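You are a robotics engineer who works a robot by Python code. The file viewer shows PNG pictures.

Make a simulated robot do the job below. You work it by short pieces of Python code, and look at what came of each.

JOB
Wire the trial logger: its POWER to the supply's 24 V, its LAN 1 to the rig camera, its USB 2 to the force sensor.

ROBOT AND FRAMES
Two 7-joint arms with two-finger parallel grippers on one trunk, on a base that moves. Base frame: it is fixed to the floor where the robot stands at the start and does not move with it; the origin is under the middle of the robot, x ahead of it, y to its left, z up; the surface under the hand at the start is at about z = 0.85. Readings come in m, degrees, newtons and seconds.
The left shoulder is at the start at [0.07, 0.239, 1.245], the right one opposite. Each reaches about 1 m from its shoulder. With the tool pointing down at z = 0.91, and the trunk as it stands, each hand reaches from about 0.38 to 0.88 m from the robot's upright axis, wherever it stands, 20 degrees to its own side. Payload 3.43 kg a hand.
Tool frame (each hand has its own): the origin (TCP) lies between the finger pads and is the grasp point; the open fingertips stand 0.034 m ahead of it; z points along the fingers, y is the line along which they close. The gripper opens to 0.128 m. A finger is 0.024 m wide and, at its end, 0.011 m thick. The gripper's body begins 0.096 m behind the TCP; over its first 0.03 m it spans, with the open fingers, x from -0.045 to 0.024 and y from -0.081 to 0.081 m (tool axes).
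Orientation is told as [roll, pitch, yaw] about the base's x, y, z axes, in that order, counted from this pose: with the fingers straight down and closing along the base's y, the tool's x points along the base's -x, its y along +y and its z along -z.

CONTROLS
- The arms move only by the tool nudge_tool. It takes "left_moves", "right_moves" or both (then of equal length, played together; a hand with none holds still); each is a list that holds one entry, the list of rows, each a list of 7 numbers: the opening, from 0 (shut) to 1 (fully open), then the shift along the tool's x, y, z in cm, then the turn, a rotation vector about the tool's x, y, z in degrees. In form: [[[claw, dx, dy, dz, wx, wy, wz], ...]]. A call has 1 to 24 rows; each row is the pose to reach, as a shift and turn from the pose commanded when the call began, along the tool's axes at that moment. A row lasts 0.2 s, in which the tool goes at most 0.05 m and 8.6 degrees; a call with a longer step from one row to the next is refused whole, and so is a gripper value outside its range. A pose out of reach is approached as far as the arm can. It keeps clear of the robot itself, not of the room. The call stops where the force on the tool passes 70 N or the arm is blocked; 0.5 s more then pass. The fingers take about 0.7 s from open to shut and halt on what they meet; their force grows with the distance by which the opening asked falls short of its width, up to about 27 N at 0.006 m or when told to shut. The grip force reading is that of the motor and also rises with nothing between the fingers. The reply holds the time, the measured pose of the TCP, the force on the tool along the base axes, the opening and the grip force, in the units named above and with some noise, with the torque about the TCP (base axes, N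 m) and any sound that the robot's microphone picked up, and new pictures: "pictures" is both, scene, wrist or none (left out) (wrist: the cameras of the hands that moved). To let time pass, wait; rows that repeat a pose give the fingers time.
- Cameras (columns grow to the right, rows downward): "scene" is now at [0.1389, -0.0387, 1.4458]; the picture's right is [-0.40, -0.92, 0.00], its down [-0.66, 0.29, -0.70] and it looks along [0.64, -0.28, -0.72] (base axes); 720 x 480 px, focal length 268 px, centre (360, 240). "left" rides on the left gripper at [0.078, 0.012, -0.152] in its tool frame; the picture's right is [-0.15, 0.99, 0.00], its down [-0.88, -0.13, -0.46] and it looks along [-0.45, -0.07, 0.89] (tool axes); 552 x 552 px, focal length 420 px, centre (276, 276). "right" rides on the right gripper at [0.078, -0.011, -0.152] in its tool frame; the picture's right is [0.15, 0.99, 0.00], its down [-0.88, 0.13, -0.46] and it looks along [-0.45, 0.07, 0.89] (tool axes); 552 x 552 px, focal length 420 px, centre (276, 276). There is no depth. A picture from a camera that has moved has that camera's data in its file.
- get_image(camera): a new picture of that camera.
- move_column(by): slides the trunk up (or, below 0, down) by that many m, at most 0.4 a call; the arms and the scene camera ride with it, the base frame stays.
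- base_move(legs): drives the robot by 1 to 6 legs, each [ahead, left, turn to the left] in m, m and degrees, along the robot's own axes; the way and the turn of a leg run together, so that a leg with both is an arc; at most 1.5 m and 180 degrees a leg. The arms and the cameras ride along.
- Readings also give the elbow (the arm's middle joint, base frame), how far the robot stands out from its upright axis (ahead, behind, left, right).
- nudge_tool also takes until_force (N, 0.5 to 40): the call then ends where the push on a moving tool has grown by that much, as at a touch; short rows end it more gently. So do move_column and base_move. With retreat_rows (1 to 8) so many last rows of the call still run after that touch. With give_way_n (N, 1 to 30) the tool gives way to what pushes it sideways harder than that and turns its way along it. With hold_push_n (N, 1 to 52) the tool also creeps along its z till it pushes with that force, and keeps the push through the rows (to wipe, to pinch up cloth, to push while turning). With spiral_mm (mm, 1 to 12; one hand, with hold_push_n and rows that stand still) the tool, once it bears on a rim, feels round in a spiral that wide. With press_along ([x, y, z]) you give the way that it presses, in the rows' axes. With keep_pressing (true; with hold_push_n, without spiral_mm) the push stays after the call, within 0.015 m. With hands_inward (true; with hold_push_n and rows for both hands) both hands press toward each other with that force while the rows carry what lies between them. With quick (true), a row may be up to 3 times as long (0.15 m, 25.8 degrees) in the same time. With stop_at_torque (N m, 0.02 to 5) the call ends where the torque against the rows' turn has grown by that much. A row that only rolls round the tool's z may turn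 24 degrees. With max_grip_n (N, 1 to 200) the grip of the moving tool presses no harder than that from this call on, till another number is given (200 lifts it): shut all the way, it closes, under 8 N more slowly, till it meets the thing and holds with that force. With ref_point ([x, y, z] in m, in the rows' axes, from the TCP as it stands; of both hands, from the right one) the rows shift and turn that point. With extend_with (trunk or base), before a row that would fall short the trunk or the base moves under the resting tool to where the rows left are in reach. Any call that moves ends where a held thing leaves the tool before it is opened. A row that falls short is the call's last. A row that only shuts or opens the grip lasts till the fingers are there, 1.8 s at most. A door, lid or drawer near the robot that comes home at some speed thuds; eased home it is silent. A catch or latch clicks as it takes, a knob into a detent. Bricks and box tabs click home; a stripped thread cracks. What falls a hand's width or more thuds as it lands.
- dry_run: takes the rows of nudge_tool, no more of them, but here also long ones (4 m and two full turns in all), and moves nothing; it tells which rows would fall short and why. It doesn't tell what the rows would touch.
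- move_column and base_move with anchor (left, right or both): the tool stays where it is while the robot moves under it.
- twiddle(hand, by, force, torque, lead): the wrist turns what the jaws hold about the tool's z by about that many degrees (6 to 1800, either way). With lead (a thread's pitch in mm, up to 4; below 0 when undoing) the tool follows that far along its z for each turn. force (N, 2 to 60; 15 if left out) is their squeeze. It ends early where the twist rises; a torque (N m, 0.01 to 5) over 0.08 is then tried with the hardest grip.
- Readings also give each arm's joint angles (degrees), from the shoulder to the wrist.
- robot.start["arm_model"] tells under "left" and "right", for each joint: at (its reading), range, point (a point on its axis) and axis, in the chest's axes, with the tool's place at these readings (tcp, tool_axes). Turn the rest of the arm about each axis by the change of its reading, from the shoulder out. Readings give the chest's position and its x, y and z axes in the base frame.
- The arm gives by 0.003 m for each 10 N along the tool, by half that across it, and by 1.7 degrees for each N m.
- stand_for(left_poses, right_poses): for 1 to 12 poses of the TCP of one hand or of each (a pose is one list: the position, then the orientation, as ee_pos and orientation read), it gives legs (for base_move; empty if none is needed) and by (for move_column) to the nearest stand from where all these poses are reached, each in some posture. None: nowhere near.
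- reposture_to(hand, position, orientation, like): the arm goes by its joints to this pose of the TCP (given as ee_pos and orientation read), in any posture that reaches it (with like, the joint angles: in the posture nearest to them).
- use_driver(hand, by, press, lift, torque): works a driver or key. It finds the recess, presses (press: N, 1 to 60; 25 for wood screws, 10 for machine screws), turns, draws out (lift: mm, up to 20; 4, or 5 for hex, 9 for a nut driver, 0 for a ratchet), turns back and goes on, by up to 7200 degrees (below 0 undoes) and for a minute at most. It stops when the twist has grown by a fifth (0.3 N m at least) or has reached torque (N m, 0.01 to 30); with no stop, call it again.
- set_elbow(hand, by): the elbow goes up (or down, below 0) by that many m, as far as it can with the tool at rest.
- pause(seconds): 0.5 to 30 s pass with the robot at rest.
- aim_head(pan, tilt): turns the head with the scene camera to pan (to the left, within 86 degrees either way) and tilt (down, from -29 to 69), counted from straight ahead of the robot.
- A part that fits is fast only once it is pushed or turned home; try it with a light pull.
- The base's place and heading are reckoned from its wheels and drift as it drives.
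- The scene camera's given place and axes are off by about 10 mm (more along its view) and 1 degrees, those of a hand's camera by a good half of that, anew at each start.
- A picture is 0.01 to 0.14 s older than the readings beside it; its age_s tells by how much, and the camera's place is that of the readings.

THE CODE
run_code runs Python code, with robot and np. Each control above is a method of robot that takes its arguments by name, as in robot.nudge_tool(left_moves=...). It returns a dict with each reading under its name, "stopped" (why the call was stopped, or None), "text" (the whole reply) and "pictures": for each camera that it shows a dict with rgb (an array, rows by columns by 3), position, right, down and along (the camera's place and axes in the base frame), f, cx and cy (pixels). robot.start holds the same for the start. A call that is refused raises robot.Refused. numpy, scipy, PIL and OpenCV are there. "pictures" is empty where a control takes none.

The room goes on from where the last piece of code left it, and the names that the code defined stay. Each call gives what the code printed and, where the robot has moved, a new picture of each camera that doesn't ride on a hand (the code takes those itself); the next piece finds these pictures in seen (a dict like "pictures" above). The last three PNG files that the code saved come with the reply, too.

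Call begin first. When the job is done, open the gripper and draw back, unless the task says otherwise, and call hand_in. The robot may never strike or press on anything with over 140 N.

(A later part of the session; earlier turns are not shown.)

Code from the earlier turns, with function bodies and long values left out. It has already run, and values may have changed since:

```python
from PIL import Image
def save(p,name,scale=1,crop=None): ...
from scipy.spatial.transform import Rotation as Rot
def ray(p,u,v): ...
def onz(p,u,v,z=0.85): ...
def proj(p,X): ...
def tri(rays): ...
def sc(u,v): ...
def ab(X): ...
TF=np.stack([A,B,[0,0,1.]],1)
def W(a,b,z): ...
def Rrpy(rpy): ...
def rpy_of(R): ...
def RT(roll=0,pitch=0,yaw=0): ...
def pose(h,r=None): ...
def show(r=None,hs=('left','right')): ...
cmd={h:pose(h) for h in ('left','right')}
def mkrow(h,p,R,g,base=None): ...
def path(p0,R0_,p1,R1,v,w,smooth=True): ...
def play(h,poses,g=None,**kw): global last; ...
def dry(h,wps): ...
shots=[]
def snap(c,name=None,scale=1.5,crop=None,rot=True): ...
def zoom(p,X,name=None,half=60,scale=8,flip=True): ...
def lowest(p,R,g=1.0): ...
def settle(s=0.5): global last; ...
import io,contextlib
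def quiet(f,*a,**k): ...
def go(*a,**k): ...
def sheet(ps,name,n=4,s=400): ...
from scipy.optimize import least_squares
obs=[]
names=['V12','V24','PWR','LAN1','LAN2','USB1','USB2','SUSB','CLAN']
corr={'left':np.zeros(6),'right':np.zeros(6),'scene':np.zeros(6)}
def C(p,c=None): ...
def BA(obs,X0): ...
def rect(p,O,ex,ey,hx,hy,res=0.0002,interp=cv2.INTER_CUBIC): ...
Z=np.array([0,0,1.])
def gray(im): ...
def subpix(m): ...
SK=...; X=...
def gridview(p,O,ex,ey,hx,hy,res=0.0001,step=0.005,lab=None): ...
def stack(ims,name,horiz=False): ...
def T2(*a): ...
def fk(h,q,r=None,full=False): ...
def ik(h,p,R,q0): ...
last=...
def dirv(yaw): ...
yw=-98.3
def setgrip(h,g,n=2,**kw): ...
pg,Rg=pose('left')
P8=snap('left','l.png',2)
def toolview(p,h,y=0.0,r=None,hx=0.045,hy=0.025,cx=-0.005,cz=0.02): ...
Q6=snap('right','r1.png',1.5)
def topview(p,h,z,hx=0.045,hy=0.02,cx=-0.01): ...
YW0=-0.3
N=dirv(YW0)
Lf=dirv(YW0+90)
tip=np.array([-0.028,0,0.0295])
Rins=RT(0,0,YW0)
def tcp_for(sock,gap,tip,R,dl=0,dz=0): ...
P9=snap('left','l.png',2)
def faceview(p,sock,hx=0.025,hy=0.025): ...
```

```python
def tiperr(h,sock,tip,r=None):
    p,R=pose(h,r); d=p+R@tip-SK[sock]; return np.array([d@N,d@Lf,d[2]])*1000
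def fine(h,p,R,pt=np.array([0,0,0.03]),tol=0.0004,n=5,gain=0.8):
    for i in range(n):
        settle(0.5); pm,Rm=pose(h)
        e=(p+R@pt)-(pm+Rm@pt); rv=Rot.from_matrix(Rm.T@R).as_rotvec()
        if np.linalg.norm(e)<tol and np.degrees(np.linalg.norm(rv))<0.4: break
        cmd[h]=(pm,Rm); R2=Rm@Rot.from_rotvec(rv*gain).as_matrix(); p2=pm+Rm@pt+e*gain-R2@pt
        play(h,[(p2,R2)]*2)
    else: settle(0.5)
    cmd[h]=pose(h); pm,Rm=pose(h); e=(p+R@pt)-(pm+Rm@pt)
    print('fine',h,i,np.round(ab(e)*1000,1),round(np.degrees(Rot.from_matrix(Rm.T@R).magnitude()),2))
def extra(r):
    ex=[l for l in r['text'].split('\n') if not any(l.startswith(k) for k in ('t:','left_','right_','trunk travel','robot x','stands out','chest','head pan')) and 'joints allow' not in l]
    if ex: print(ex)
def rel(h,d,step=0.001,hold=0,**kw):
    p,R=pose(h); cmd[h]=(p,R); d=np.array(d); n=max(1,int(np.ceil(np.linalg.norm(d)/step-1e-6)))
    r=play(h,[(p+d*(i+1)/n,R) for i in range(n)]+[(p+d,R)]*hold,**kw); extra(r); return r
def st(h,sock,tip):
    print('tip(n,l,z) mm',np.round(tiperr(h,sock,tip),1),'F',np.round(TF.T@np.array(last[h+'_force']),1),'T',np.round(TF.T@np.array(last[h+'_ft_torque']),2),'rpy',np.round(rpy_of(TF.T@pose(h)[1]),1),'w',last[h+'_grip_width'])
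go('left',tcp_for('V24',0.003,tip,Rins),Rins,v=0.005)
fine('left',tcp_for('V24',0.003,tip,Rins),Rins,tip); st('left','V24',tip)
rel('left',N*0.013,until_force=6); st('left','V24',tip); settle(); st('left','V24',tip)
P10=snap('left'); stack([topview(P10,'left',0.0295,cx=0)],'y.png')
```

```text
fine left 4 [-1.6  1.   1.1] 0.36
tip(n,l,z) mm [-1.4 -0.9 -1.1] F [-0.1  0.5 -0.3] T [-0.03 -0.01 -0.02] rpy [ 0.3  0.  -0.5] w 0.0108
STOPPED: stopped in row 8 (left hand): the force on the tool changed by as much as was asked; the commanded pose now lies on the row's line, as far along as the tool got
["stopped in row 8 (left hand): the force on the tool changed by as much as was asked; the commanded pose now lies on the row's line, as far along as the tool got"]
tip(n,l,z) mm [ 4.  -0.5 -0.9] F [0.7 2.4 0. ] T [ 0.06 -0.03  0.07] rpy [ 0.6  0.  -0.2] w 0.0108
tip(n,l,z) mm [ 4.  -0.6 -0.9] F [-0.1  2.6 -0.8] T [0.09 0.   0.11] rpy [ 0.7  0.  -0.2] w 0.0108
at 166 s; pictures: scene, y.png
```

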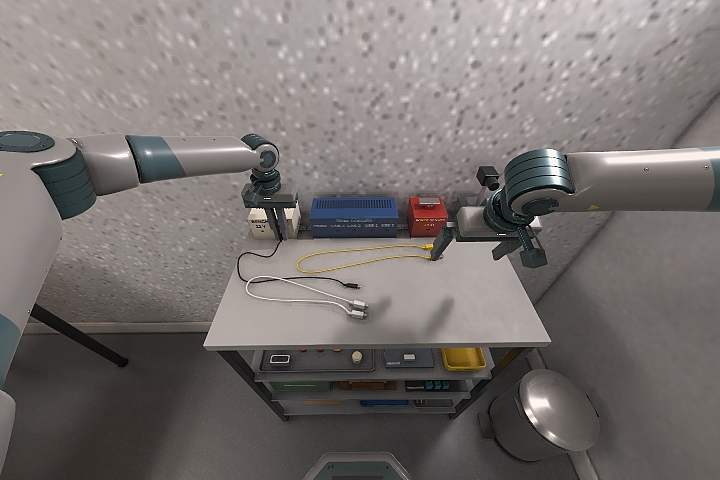

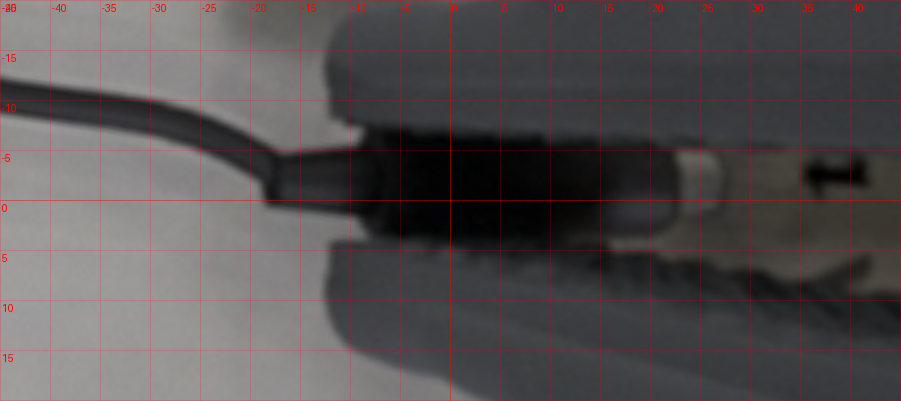

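```python
def crop(p,box=(226,190,346,370),s=5): return Image.fromarray(np.asarray(p['rgb']).astype(np.uint8)).crop(box).resize(((box[2]-box[0])*s,(box[3]-box[1])*s),Image.BICUBIC)
for p in (P8,P9,P10):
    pt,Rt=p['pose']; print(Rt.T@(p['position']-pt),Rt.T@p['along'],Rt.T@p['right'])
P11=snap('left')
stack([crop(P9),crop(P10),crop(P11)],'c.png',True)
stack([faceview(P11,'V24'),faceview(P11,'V12'),faceview(P11,'PWR')],'y.png',True)
```

```text
[ 0.077   0.0113 -0.151 ] [-0.4495 -0.0662  0.8908] [-0.1462  0.9892 -0.0003]
[ 0.0763  0.0107 -0.1515] [-0.4501 -0.0662  0.8905] [-0.1464  0.9892 -0.0006]
[ 0.077   0.0138 -0.1533] [-0.4509 -0.069   0.8899] [-0.1471  0.9891  0.0023]
at 166 s; pictures: c.png, y.png
```

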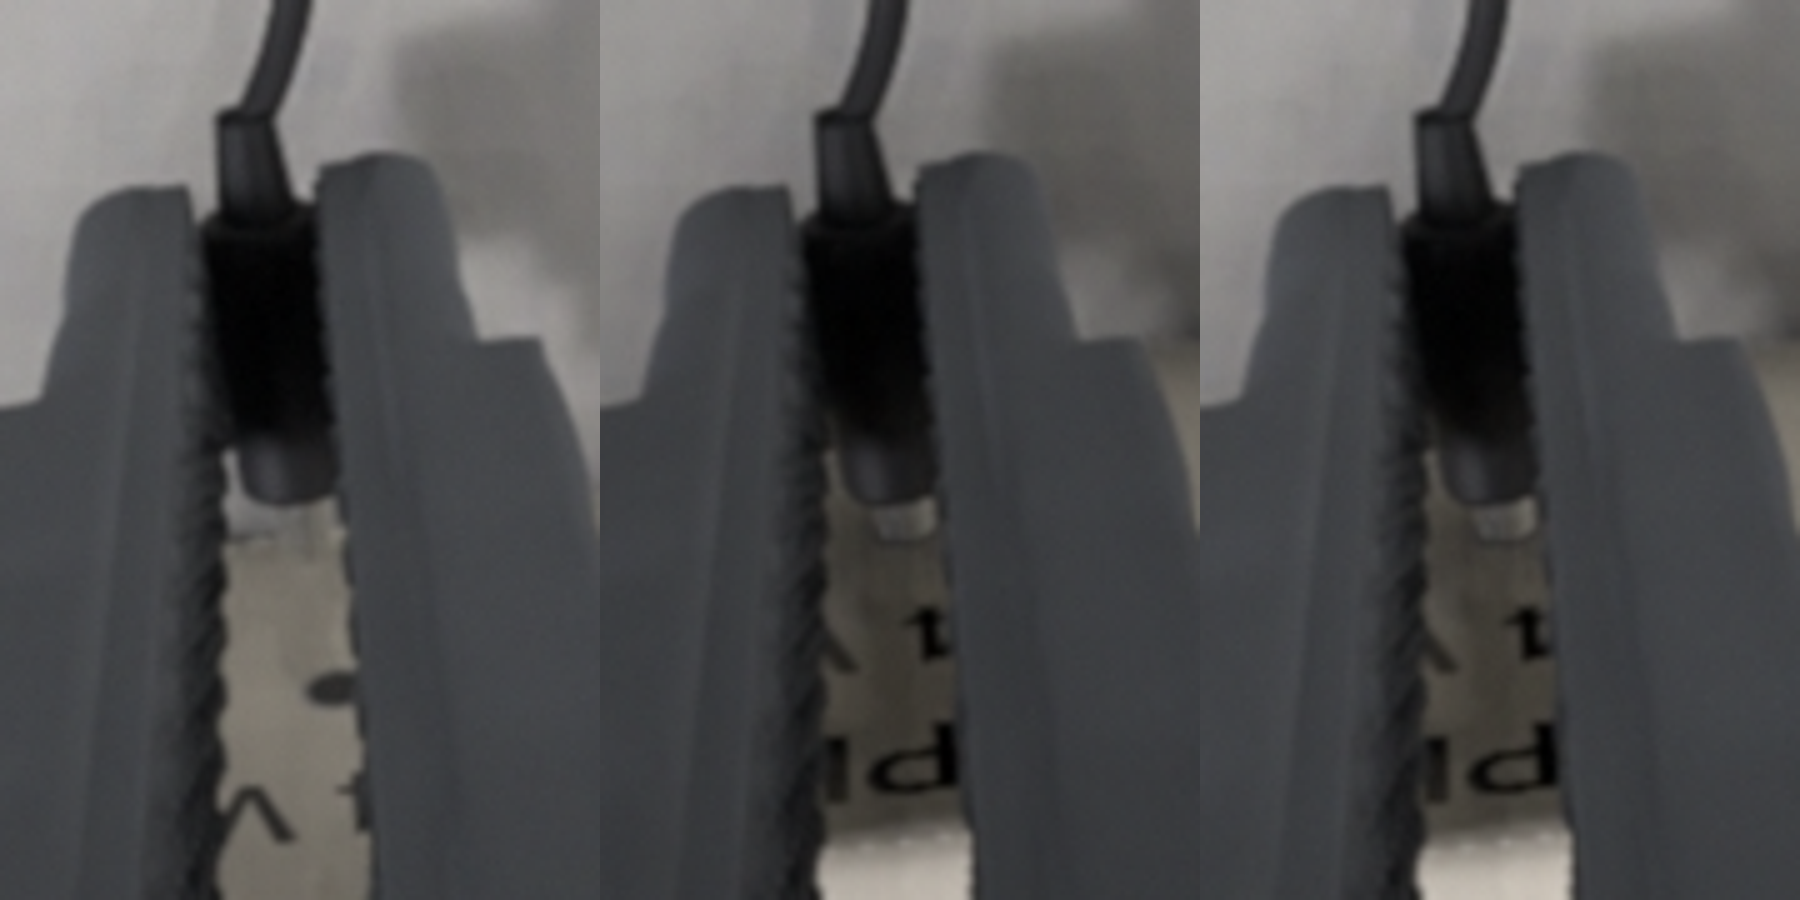

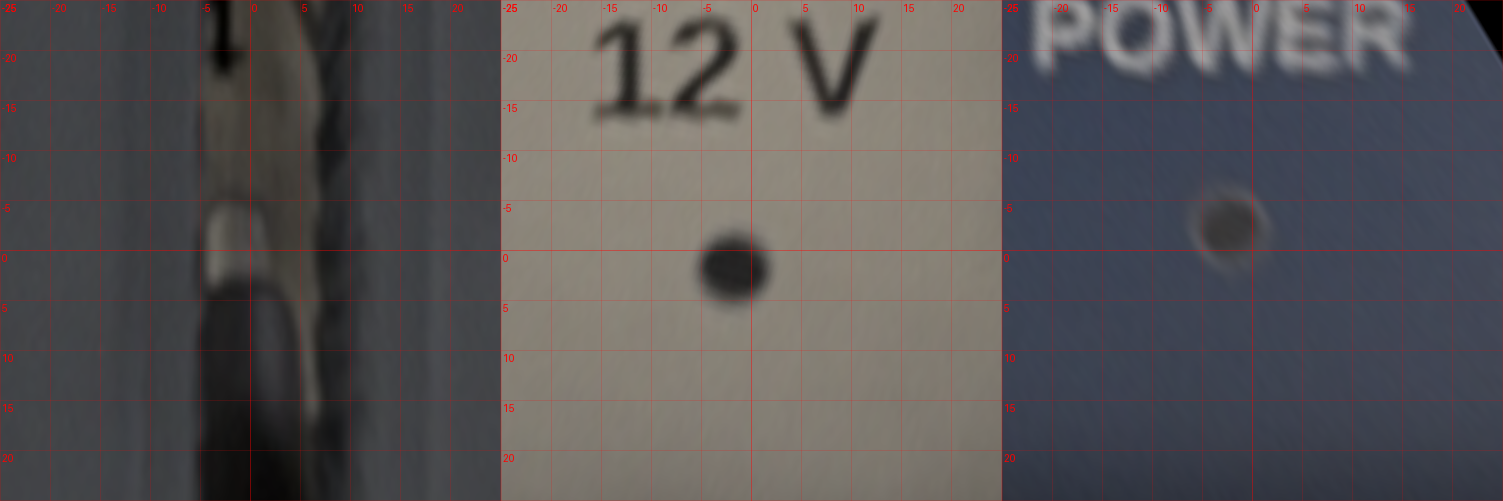

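```python
rel('left',N*0.009+Lf*0.0005,until_force=18); st('left','V24',tip); settle(); st('left','V24',tip)
P12=snap('left'); stack([crop(P11),crop(P12)],'c.png',True)
```

```text
['heard: snap']
tip(n,l,z) mm [8.1 0.1 0.5] F [-9.4  2.   1.4] T [0.1  0.19 0.07] rpy [ 0.5  0.7 -0.3] w 0.0108
tip(n,l,z) mm [8.3 0.2 0.6] F [-9.4  2.1  1. ] T [0.12 0.23 0.1 ] rpy [ 0.6  0.6 -0.3] w 0.0108
at 169 s; pictures: scene, c.png
```

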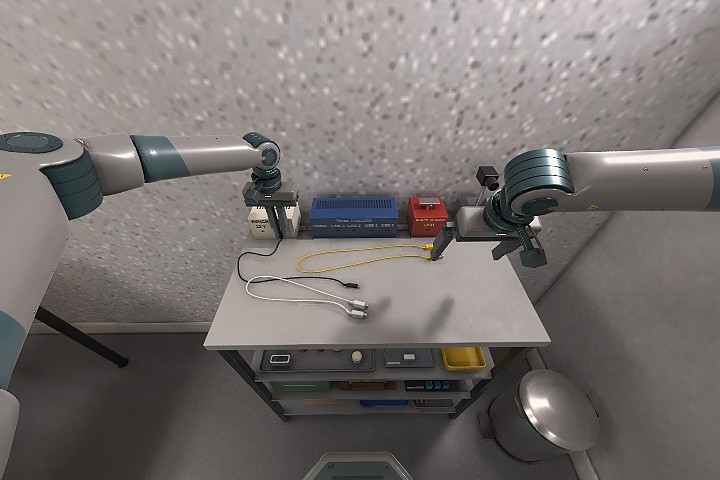

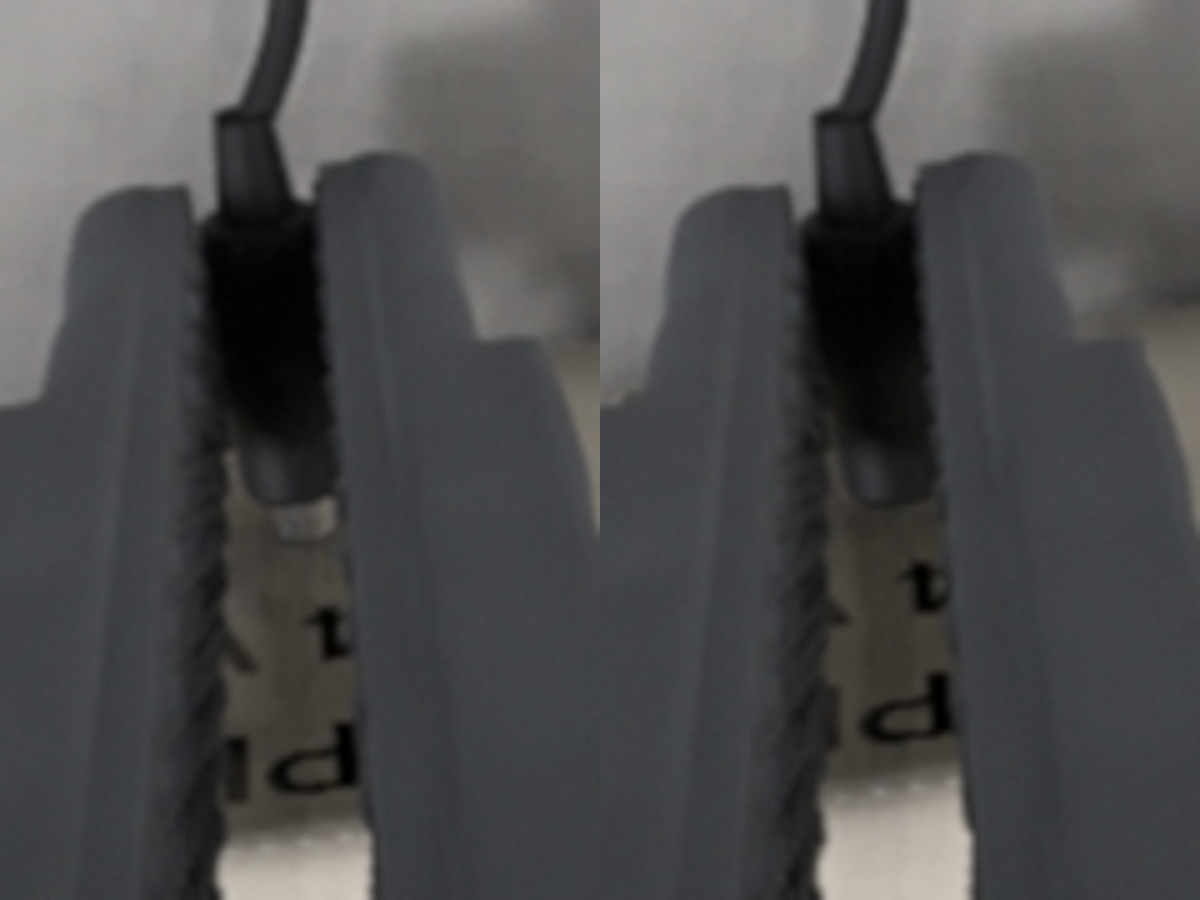

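```python
def F(h): return TF.T@np.array(last[h+'_force'])
def unload(h,n=4,tol=1.2,k=0.00035):
    for i in range(n):
        settle(0.6); f=np.array(last[h+'_force'])
        if np.linalg.norm(f)<tol: break
        rel(h,f*k,step=0.002)
    print('unloaded',np.round(F(h),1))
rel('left',N*0.002,hold=2); st('left','V24',tip)
unload('left'); st('left','V24',tip)
rel('left',-N*0.0012,hold=3); st('left','V24',tip)
rel('left',N*0.004,hold=2); st('left','V24',tip)
unload('left')
cmd['left']=pose('left'); setgrip('left',0.22,4)
go('left',pose('left')[0]+Z*0.05-N*0.005,v=0.015); settle()
P13=snap('left','l.png',2)
```

```text
tip(n,l,z) mm [9.4 0.7 0.2] F [-9.   0.9  3.2] T [0.05 0.18 0.01] rpy [ 0.7  0.5 -0.4] w 0.0108
unloaded [ 2.1 -0.2 -1. ]
tip(n,l,z) mm [9.4 0.7 0.3] F [ 2.1 -0.2 -1. ] T [-0.05  0.01  0.02] rpy [ 0.4  0.  -0.4] w 0.0108
tip(n,l,z) mm [9.4 0.7 0.3] F [3.  1.1 0.4] T [ 0.02 -0.07  0.  ] rpy [ 0.4 -0.1 -0.3] w 0.0108
tip(n,l,z) mm [9.5 0.7 0.3] F [-4.8  0.3  0.8] T [0.04 0.11 0.03] rpy [ 0.5  0.3 -0.4] w 0.0108
unloaded [-2.4 -2.1  0.7]
at 186 s; pictures: scene, l.png
```

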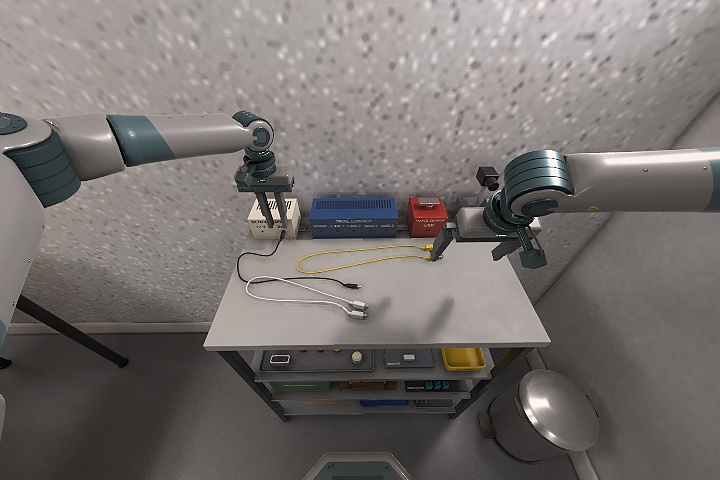

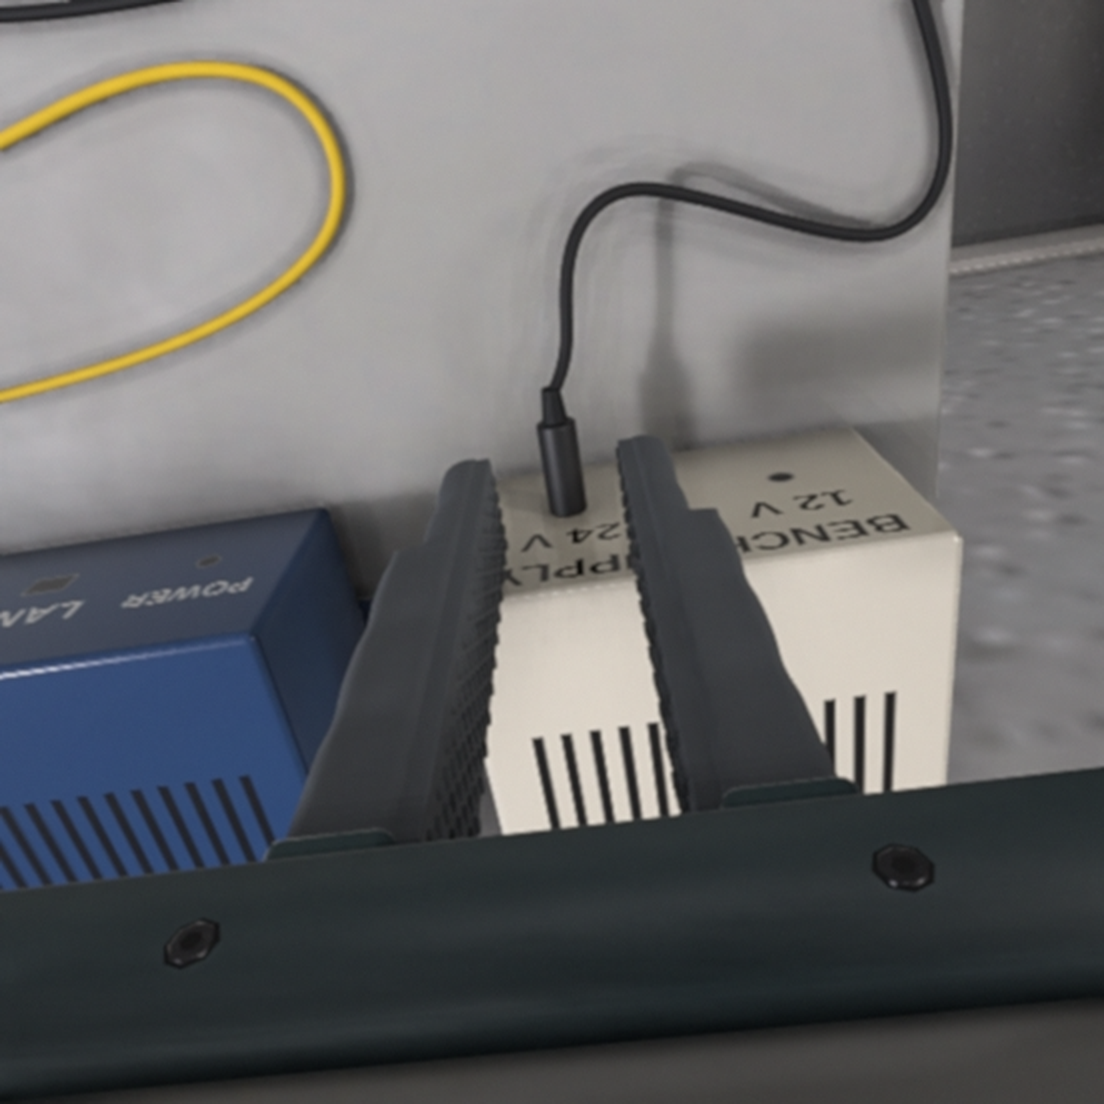

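```python
go('left',W(0.74,0.17,0.985),RT(0,0,-30))
go('left',W(0.76,0.16,0.98),RT(0,0,-90)); settle()
P14=snap('left'); 
v1=gridview(P14,SK['V24'],-Lf,-N,0.025,0.03)
go('left',W(0.63,0.02,0.96),RT(0,0,-98),g=0.21)
go('left',W(0.606,0.01,0.915),RT(0,0,-98)); settle()
P15=snap('left','l.png',1.5)
yw=-98.3; cb=W(0.6057,0.0064,0.8555)
stack([v1,gridview(P15,cb,dirv(yw),dirv(yw-90),0.05,0.03)],'y.png',True)
```

```text
at 194 s; pictures: scene, l.png, y.png
```

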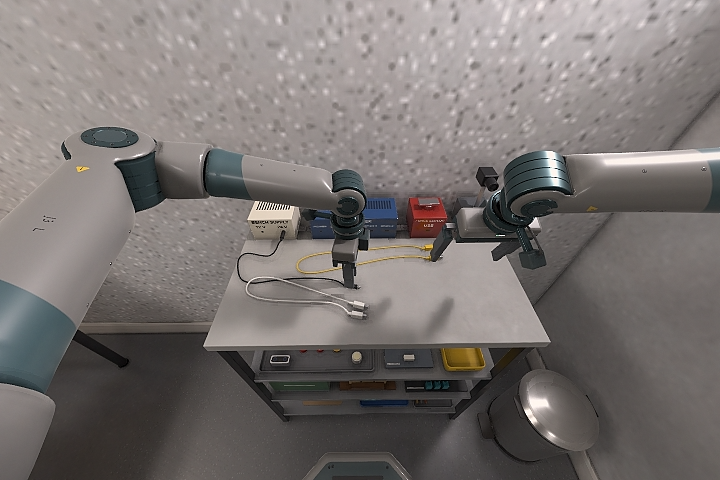

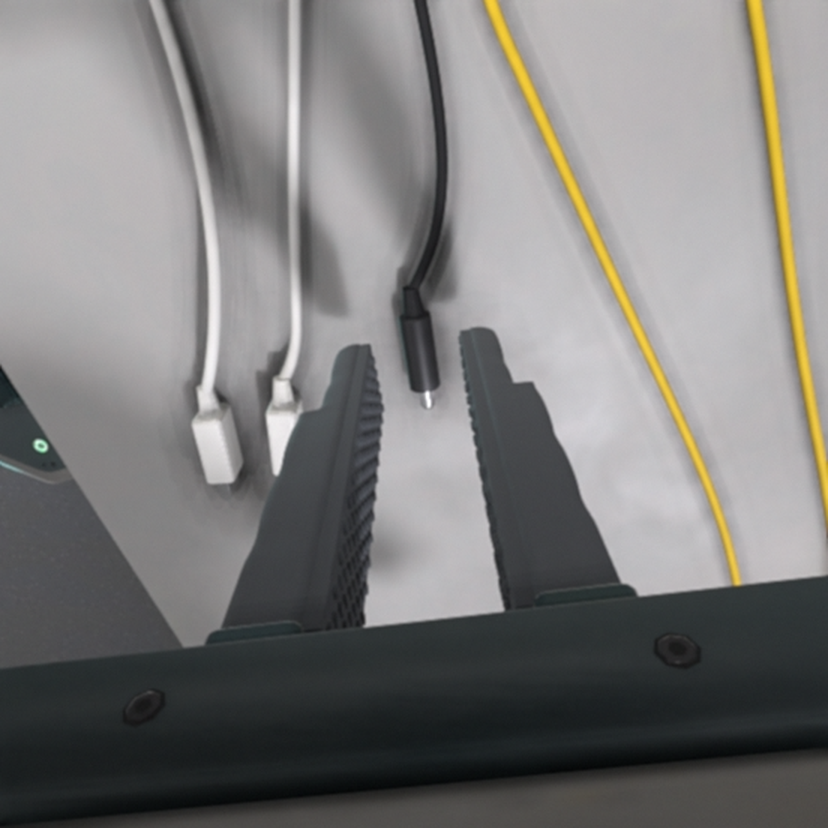

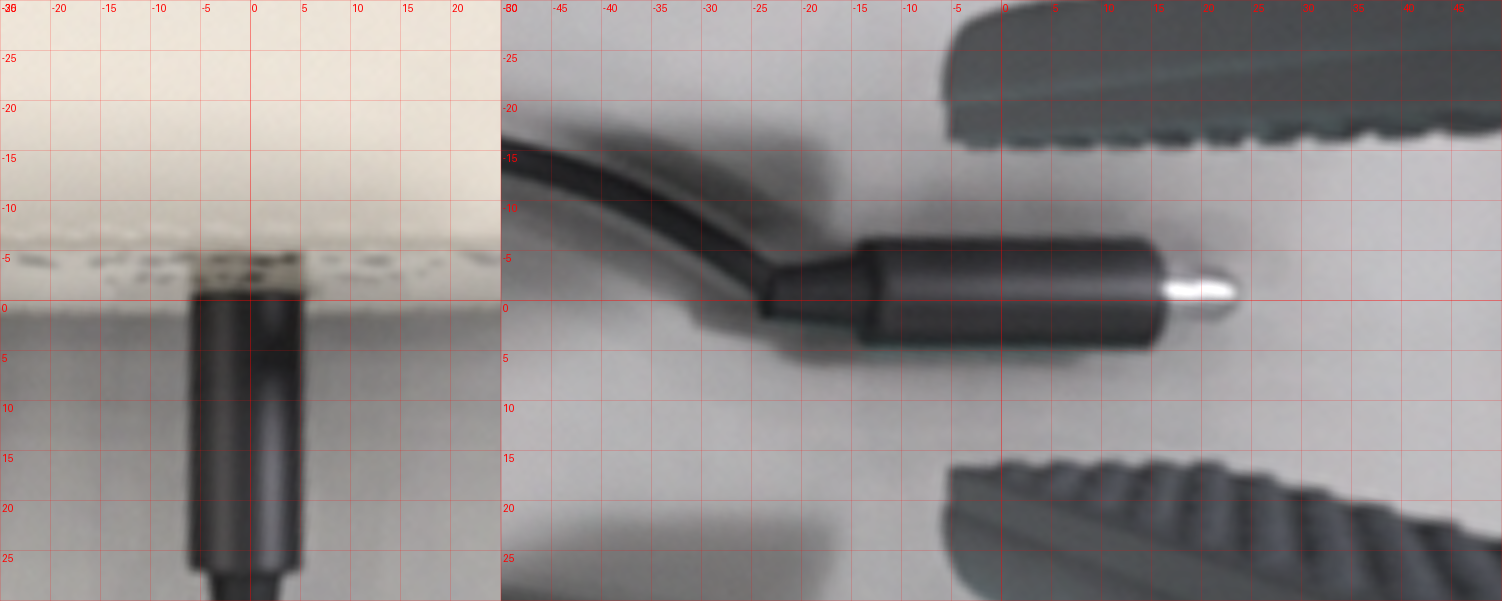

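```python
mount={}
for h in ('left','right'):
    ps=[p for p in shots if p['cam']==h]
    o=np.array([p['pose'][1].T@(p['position']-p['pose'][0]) for p in ps]); Ms=Rot.from_matrix([p['pose'][1].T@np.stack([p['right'],p['down'],p['along']],1) for p in ps])
    mount[h]=(np.median(o,0),Ms.mean().as_matrix()); print(h,mount[h][0],o.std(0)*1000,np.degrees((Ms.mean().inv()*Ms).as_rotvec()).std(0))
print(P10['position'],P11['position'])
for i in range(3):
    print(robot.get_image(camera='left')['pictures']['left']['position'], settle()['left_ee_pos'])
C_old=C; corr_old={k:v.copy() for k,v in corr.items()}; SK_old=dict(SK)
def C(p,c=None):
    if p['cam']=='scene': return p
    c=corr[p['cam']] if c is None else c
    pt,Rt=p['pose']; o,Mm=mount[p['cam']]; M=Rt@Mm
    M2=M@Rot.from_rotvec(c[3:6]).as_matrix()
    q=dict(p); q['position']=pt+Rt@o+M@c[:3]; q['right'],q['down'],q['along']=M2.T
    return q
X2,r=BA(obs,X)
for n,x in zip(names,X2): print(n,ab(x),ab(SK[n]))
```

```text
left [ 0.0772  0.0112 -0.1525] [0.8955 1.128  1.0452] [0.085  0.0903 0.0935]
right [ 0.0781 -0.0119 -0.1524] [0.6632 0.722  0.7696] [0.098  0.0836 0.0696]
[ 0.721  -0.0301  1.0674] [ 0.721  -0.0301  1.0674]
[ 0.6196 -0.1422  1.0679] [0.5715, -0.2056, 0.9162]
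[ 0.6196 -0.1422  1.068 ] [0.5716, -0.2056, 0.9162]
[ 0.6197 -0.1422  1.068 ] [0.5716, -0.2056, 0.9162]
rms 0.6742011334923178 max 4.11494677620459
{'left': (array([-2.3, -1.5, -1.4]), array([0.2 , 0.19, 0.15])), 'right': (array([ 2.2, -1.8, -1. ]), array([-0.12, -0.71, -0.17])), 'scene': (array([0., 0., 0.]), array([0., 0., 0.]))}
V12 [0.7869 0.2793 0.8846] [0.7888 0.2784 0.8854]
V24 [0.7871 0.215  0.8845] [0.7864 0.2142 0.8853]
PWR [0.7863 0.1023 0.885 ] [0.7861 0.1014 0.8854]
LAN1 [0.786  0.0505 0.8851] [0.7861 0.0496 0.8857]
LAN2 [0.7862 0.0026 0.885 ] [0.7861 0.0015 0.8853]
USB1 [ 0.7861 -0.0493  0.8852] [ 0.7862 -0.0505  0.8851]
USB2 [ 0.7865 -0.0974  0.885 ] [ 0.7853 -0.0981  0.8855]
SUSB [ 0.786  -0.2224  0.8852] [ 0.7851 -0.2229  0.885 ]
CLAN [ 0.7859 -0.3699  0.8857] [ 0.7832 -0.3708  0.8853]
at 196 s; pictures: scene
```

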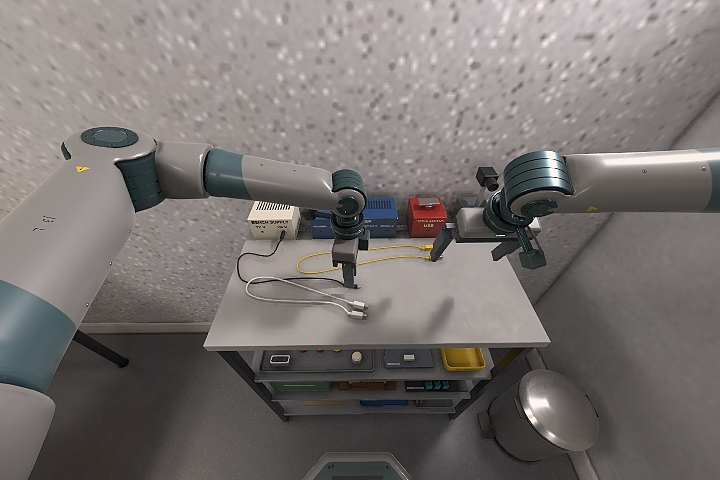

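```python
def BA2(obs,X0,use=(1,1,1,1)):
    use=np.array(use)
    def res(x):
        cs={'left':x[:6],'right':x[6:12]}; ex={'left':x[12:16]*use,'right':x[16:20]*use}; X=x[20:].reshape(-1,3); cache={}; r=[]
        for p,k,uv in obs:
            if p['i'] not in cache: cache[p['i']]=C(p,cs[p['cam']])
            e=ex[p['cam']]; n=(proj(cache[p['i']],X[names.index(k)])-276)/p['f']
            r+=list(276+p['f']*(1+e[0])*n*(1+e[1]*(n@n))+e[2:4]*1000-uv)
        for c in cs.values(): r+=list(c[:3]/0.006*0.5)+list(c[3:]/0.012*0.5)
        r+=list(x[12:20]*np.array([10,3,100,100]*2))
        return np.array(r)
    s=least_squares(res,np.r_[corr['left'],corr['right'],np.zeros(8),X0.ravel()],loss='soft_l1',x_scale=0.001)
    r=res(s.x)[:-20].reshape(-1,2); print('rms',np.sqrt((r**2).mean()),abs(r).max(),s.x[:20]); return s.x,r
for use in [(1,0,0,0),(0,1,0,0),(1,1,0,0)]:
    x,r=BA2(obs,X2,use)
for n,xx in zip(names,x[20:].reshape(-1,3)): print(n,ab(xx))
for o,rr in zip(obs,r):
    if abs(rr).max()>1.0: print(o[0]['cam'],o[0]['i'],o[1],rr)
```

```text
rms 0.6699964688674744 4.015090545850597 [-0.0024 -0.0016  0.      0.0032  0.004   0.0026  0.0019 -0.0018 -0.0023 -0.0019 -0.0114 -0.0029 -0.0051 -0.     -0.     -0.      0.0049 -0.
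 -0.      0.    ]
rms 0.6658580103182671 4.047774042713542 [-0.0024 -0.0016 -0.0006  0.0033  0.0037  0.0026  0.002  -0.0019 -0.0012 -0.0021 -0.0119 -0.0029  0.     -0.0122  0.     -0.      0.      0.004
  0.     -0.    ]
rms 0.6609278383672813 3.9269910189653103 [-0.0027 -0.0017  0.0012  0.003   0.0046  0.0026  0.0019 -0.0019 -0.002  -0.002  -0.0113 -0.0029 -0.0063 -0.0126 -0.      0.      0.0034  0.0027
  0.     -0.    ]
V12 [0.7866 0.2791 0.8846]
V24 [0.7868 0.2148 0.8845]
PWR [0.7862 0.1023 0.8849]
LAN1 [0.7859 0.0505 0.885 ]
LAN2 [0.7861 0.0026 0.8849]
USB1 [ 0.7861 -0.0493  0.8851]
USB2 [ 0.7864 -0.0974  0.8849]
SUSB [ 0.7857 -0.2225  0.8853]
CLAN [ 0.7859 -0.3698  0.8857]
left 11 V24 [1.8256 0.2087]
left 11 PWR [3.2719 0.2328]
left 11 LAN1 [3.927  0.1001]
right 6 USB2 [-0.5394  1.1159]
right 6 SUSB [-0.3708  1.231 ]
right 21 USB2 [-1.3247 -0.7727]
right 26 LAN2 [-0.1016  1.2469]
right 26 USB1 [0.2677 1.5447]
at 196 s; pictures: none, as the robot has not moved
```

```python
obs=[o for o in obs if o[0]['i']!=11]
X,r=BA(obs,X2)
for n,x in zip(names,X): print(n,ab(x))
SK={n:W(0.7862,ab(x)[1],0.885) for n,x in zip(names,X)}
YW0=0; N=dirv(0); Lf=dirv(90); Rins=RT()
def aim(h,p,R,pt=np.zeros(3),tol=0.0006,n=4):
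    # correct the commanded pose by the measured error
    for i in range(n):
        settle(0.5); pm,Rm=pose(h); e=(p+R@pt)-(pm+Rm@pt); an=np.degrees(Rot.from_matrix(Rm.T@R).magnitude())
        if np.linalg.norm(e)<tol and an<0.5: break
        cmd[h]=(pm,Rm); R2=R if an>0.35 else Rm
        play(h,[(pm+Rm@pt+e*0.8-R2@pt,R2)]*2)
        print('  e',np.round(ab(e)*1000,1),round(an,2))
    else: settle(0.5)
    cmd[h]=pose(h); pm,Rm=pose(h); e=(p+R@pt)-(pm+Rm@pt)
    print('aim',h,i,np.round(ab(e)*1000,1),round(np.degrees(Rot.from_matrix(Rm.T@R).magnitude()),2))
stack([gridview(P15,cb,dirv(yw),dirv(yw-90),0.05,0.03)],'y.png')
gp=cb-dirv(yw)*0.005
go('left',np.r_[gp[:2],0.892],RT(0,0,yw),floor=0.85,v=0.01)
aim('left',np.r_[gp[:2],0.890],RT(0,0,yw),tol=0.001)
rel('left',-Z*0.009,until_force=3); show(hs=['left'])
rel('left',Z*0.001); 
setgrip('left',0.0); show(hs=['left'])
pg,Rg=pose('left')
go('left',pg+np.array([0,0,0.05]),v=0.012,floor=0.84); settle(); show(hs=['left'])
P16=snap('left'); stack([topview(P16,'left',pg[2]-0.8555,cx=0),topview(P8,'left',0.029,cx=0)],'c.png')
```

```text
rms 0.4961733689176818 max 1.4579166252988216
{'left': (array([-2.4, -1.6, -1.8]), array([0.2 , 0.24, 0.14])), 'right': (array([ 2.1, -1.9, -1.2]), array([-0.11, -0.67, -0.17])), 'scene': (array([0., 0., 0.]), array([0., 0., 0.]))}
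V12 [0.7868 0.2796 0.8844]
V24 [0.7866 0.2152 0.8847]
PWR [0.7861 0.1025 0.885 ]
LAN1 [0.7859 0.0507 0.885 ]
LAN2 [0.7861 0.0027 0.8849]
USB1 [ 0.786  -0.0493  0.8851]
USB2 [ 0.7863 -0.0973  0.885 ]
SUSB [ 0.7859 -0.2223  0.8852]
CLAN [ 0.786  -0.3698  0.8856]
  e [ 0.6 -1.4 -1. ] 0.22
  e [ 0.6 -0.3 -1.2] 0.24
  e [-0. -1. -1.] 0.1
aim left 3 [-0.1 -0.2  0.6] 0.24
STOPPED: stopped in row 9 (left hand): the force on the tool changed by as much as was asked; the commanded pose now lies on the row's line, as far along as the tool got
["stopped in row 9 (left hand): the force on the tool changed by as much as was asked; the commanded pose now lies on the row's line, as far along as the tool got"]
left abz [0.6062 0.0104 0.8846] rpy [ -0.1  -0.1 -98.2] F [-0.8  0.1  0.1] T [-0.    0.03 -0.01] w 0.0267 gf 0.1 q [90.1, 16.4, -108.1, 100.4, 86.7, -72.1, -13.5] elb [0.5407 0.33   1.2272]
STOPPED stopped in row 9 (left hand): the force on the tool changed by as much as was asked; the commanded pose now lies on the row's line, as far along as the tool got
left abz [0.6065 0.0109 0.8838] rpy [ -0.2  -0.1 -98.2] F [ 0.2 -0.7  0.6] T [0.03 0.04 0.  ] w 0.0108 gf 27.6 q [90.1, 16.5, -108.0, 100.5, 86.7, -72.1, -13.4] elb [0.5407 0.33   1.2272]
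left abz [0.6066 0.0122 0.9356] rpy [ -0.2  -0.1 -98.2] F [ 0.9 -0.3 -0.7] T [ 0.03 -0.01  0.  ] w 0.0108 gf 27.3 q [93.9, 17.4, -105.0, 102.3, 90.7, -75.6, -13.6] elb [0.5374 0.3363 1.2561]
at 206 s; pictures: scene, y.png, c.png
```

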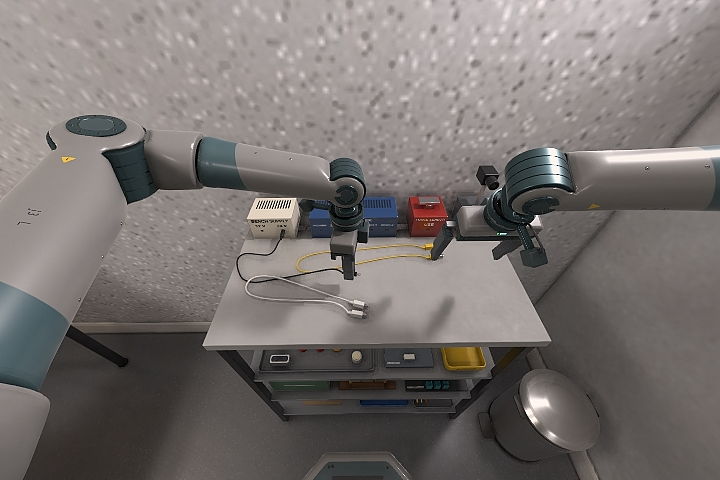

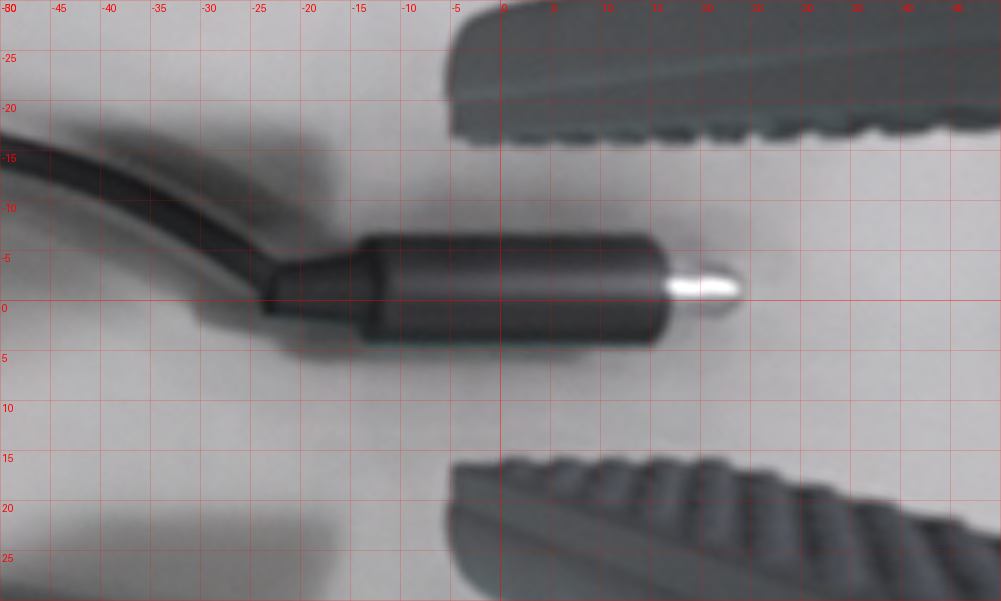

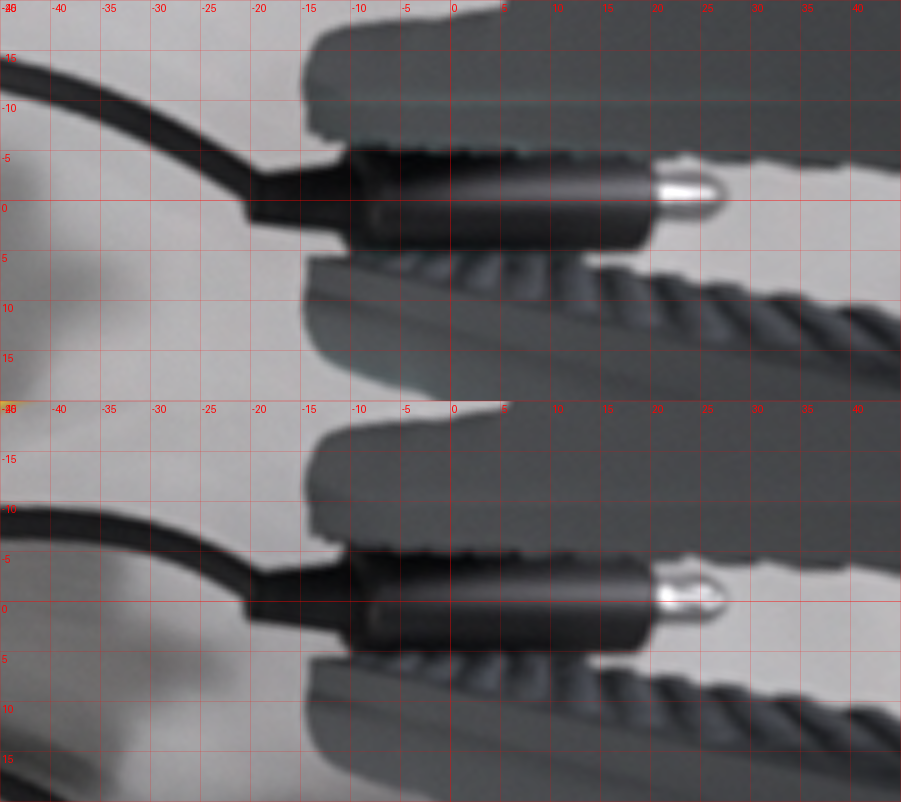

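```python
def rel(h,d,step=0.001,hold=0,**kw):
    p,R=pose(h); cmd[h]=(p,R); d=np.array(d); n=max(1,int(np.ceil(np.linalg.norm(d)/step-1e-6)))
    with contextlib.redirect_stdout(io.StringIO()): r=play(h,[(p+d*(i+1)/n,R) for i in range(n)]+[(p+d,R)]*hold,**kw)
    extra(r); return r
tip=np.array([-0.0275,0,0.029])
go('left',W(0.66,0.06,0.97),RT(0,0,-55),v=0.02)
go('left',W(0.72,0.10,0.95),RT(0,0,0),v=0.02)
go('left',tcp_for('PWR',0.012,tip,Rins),Rins,v=0.015); 
aim('left',tcp_for('PWR',0.012,tip,Rins),Rins,tip,tol=0.0008,n=2)
P17=snap('left','l.png',1.5)
stack([topview(P17,'left',0.029,cx=0),faceview(P17,'PWR')],'y.png',True); st('left','PWR',tip)
```

```text
e [-0.6 -1.1  0.6] 0.1
aim left 1 [-0.2 -0.1  0. ] 0.1
tip(n,l,z) mm [-11.8   0.1   0. ] F [ 0.  -0.1 -0.2] T [-0.02 -0.01  0.  ] rpy [0.  0.  0.1] w 0.0108
at 214 s; pictures: scene, l.png, y.png
```

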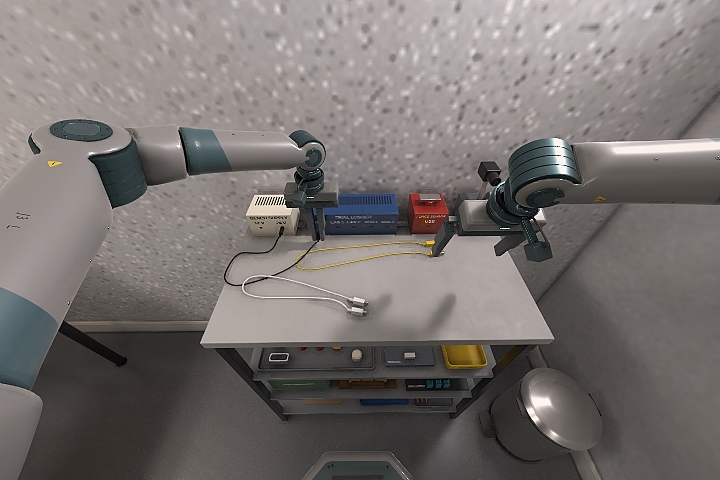

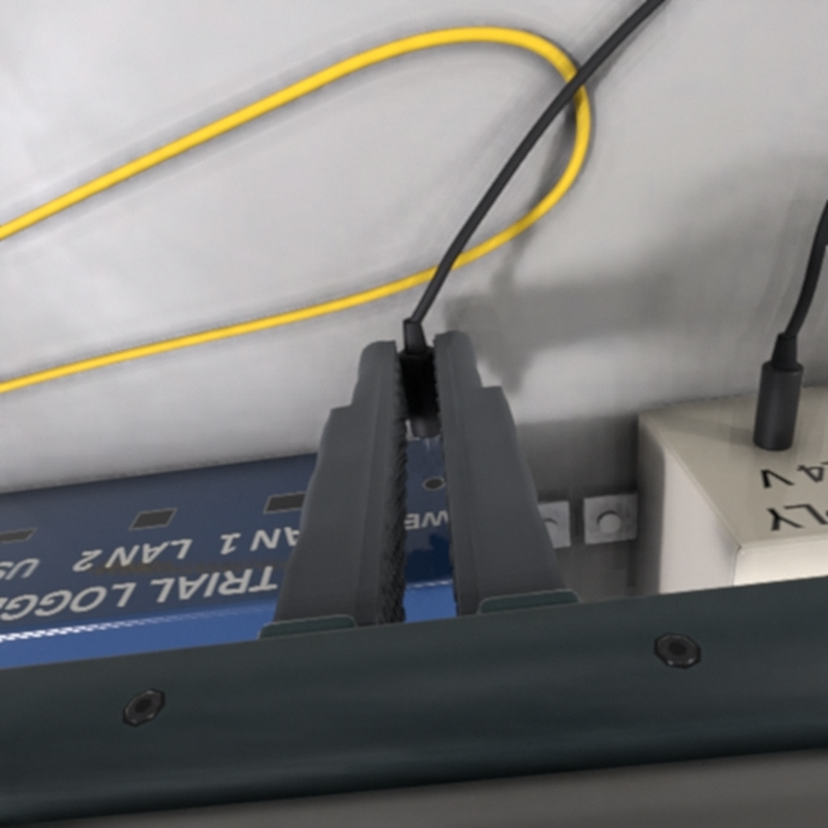

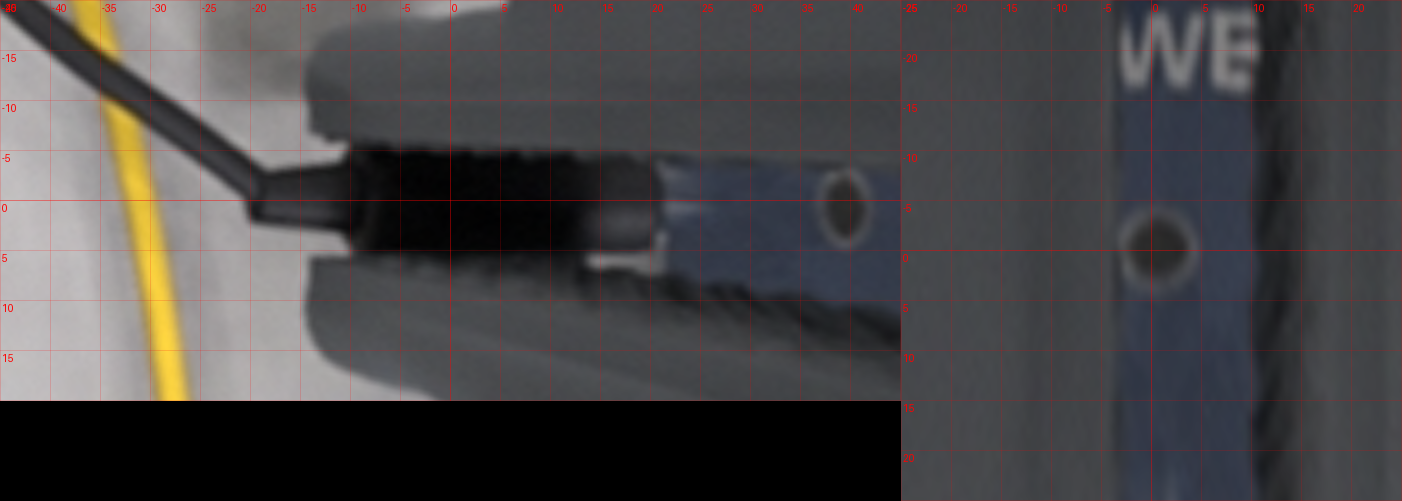

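```python
rel('left',N*0.008-Lf*0.0007,step=0.002); st('left','PWR',tip)
rel('left',N*0.011,until_force=6); st('left','PWR',tip)
P18=snap('left')
if tiperr('left','PWR',tip)[0]>2.5:
    rel('left',N*0.012,until_force=16,hold=2); st('left','PWR',tip); settle(); st('left','PWR',tip)
P19=snap('left'); stack([crop(P18),crop(P19)],'c.png',True)
```

```text
tip(n,l,z) mm [-5.1 -0.6 -0.3] F [-0.5 -0.1 -0.6] T [-0.01  0.02  0.02] rpy [0.  0.  0.1] w 0.0108
tip(n,l,z) mm [ 2.9 -1.3 -0.5] F [-6.3 -0.5  1.3] T [-0.01  0.12  0.  ] rpy [0.1 0.2 0. ] w 0.0108
['heard: snap', "stopped in row 14 (left hand): the force on the tool changed by as much as was asked; the commanded pose now lies on the row's line, as far along as the tool got"]
tip(n,l,z) mm [10.8 -1.4 -0.6] F [-5.6  1.   1.3] T [0.06 0.03 0.03] rpy [0.4 1.3 0.1] w 0.0108
tip(n,l,z) mm [10.7 -1.4 -0.6] F [-4.1  0.7  1.1] T [0.05 0.04 0.01] rpy [0.4 1.3 0.1] w 0.0108
at 221 s; pictures: scene, c.png
```

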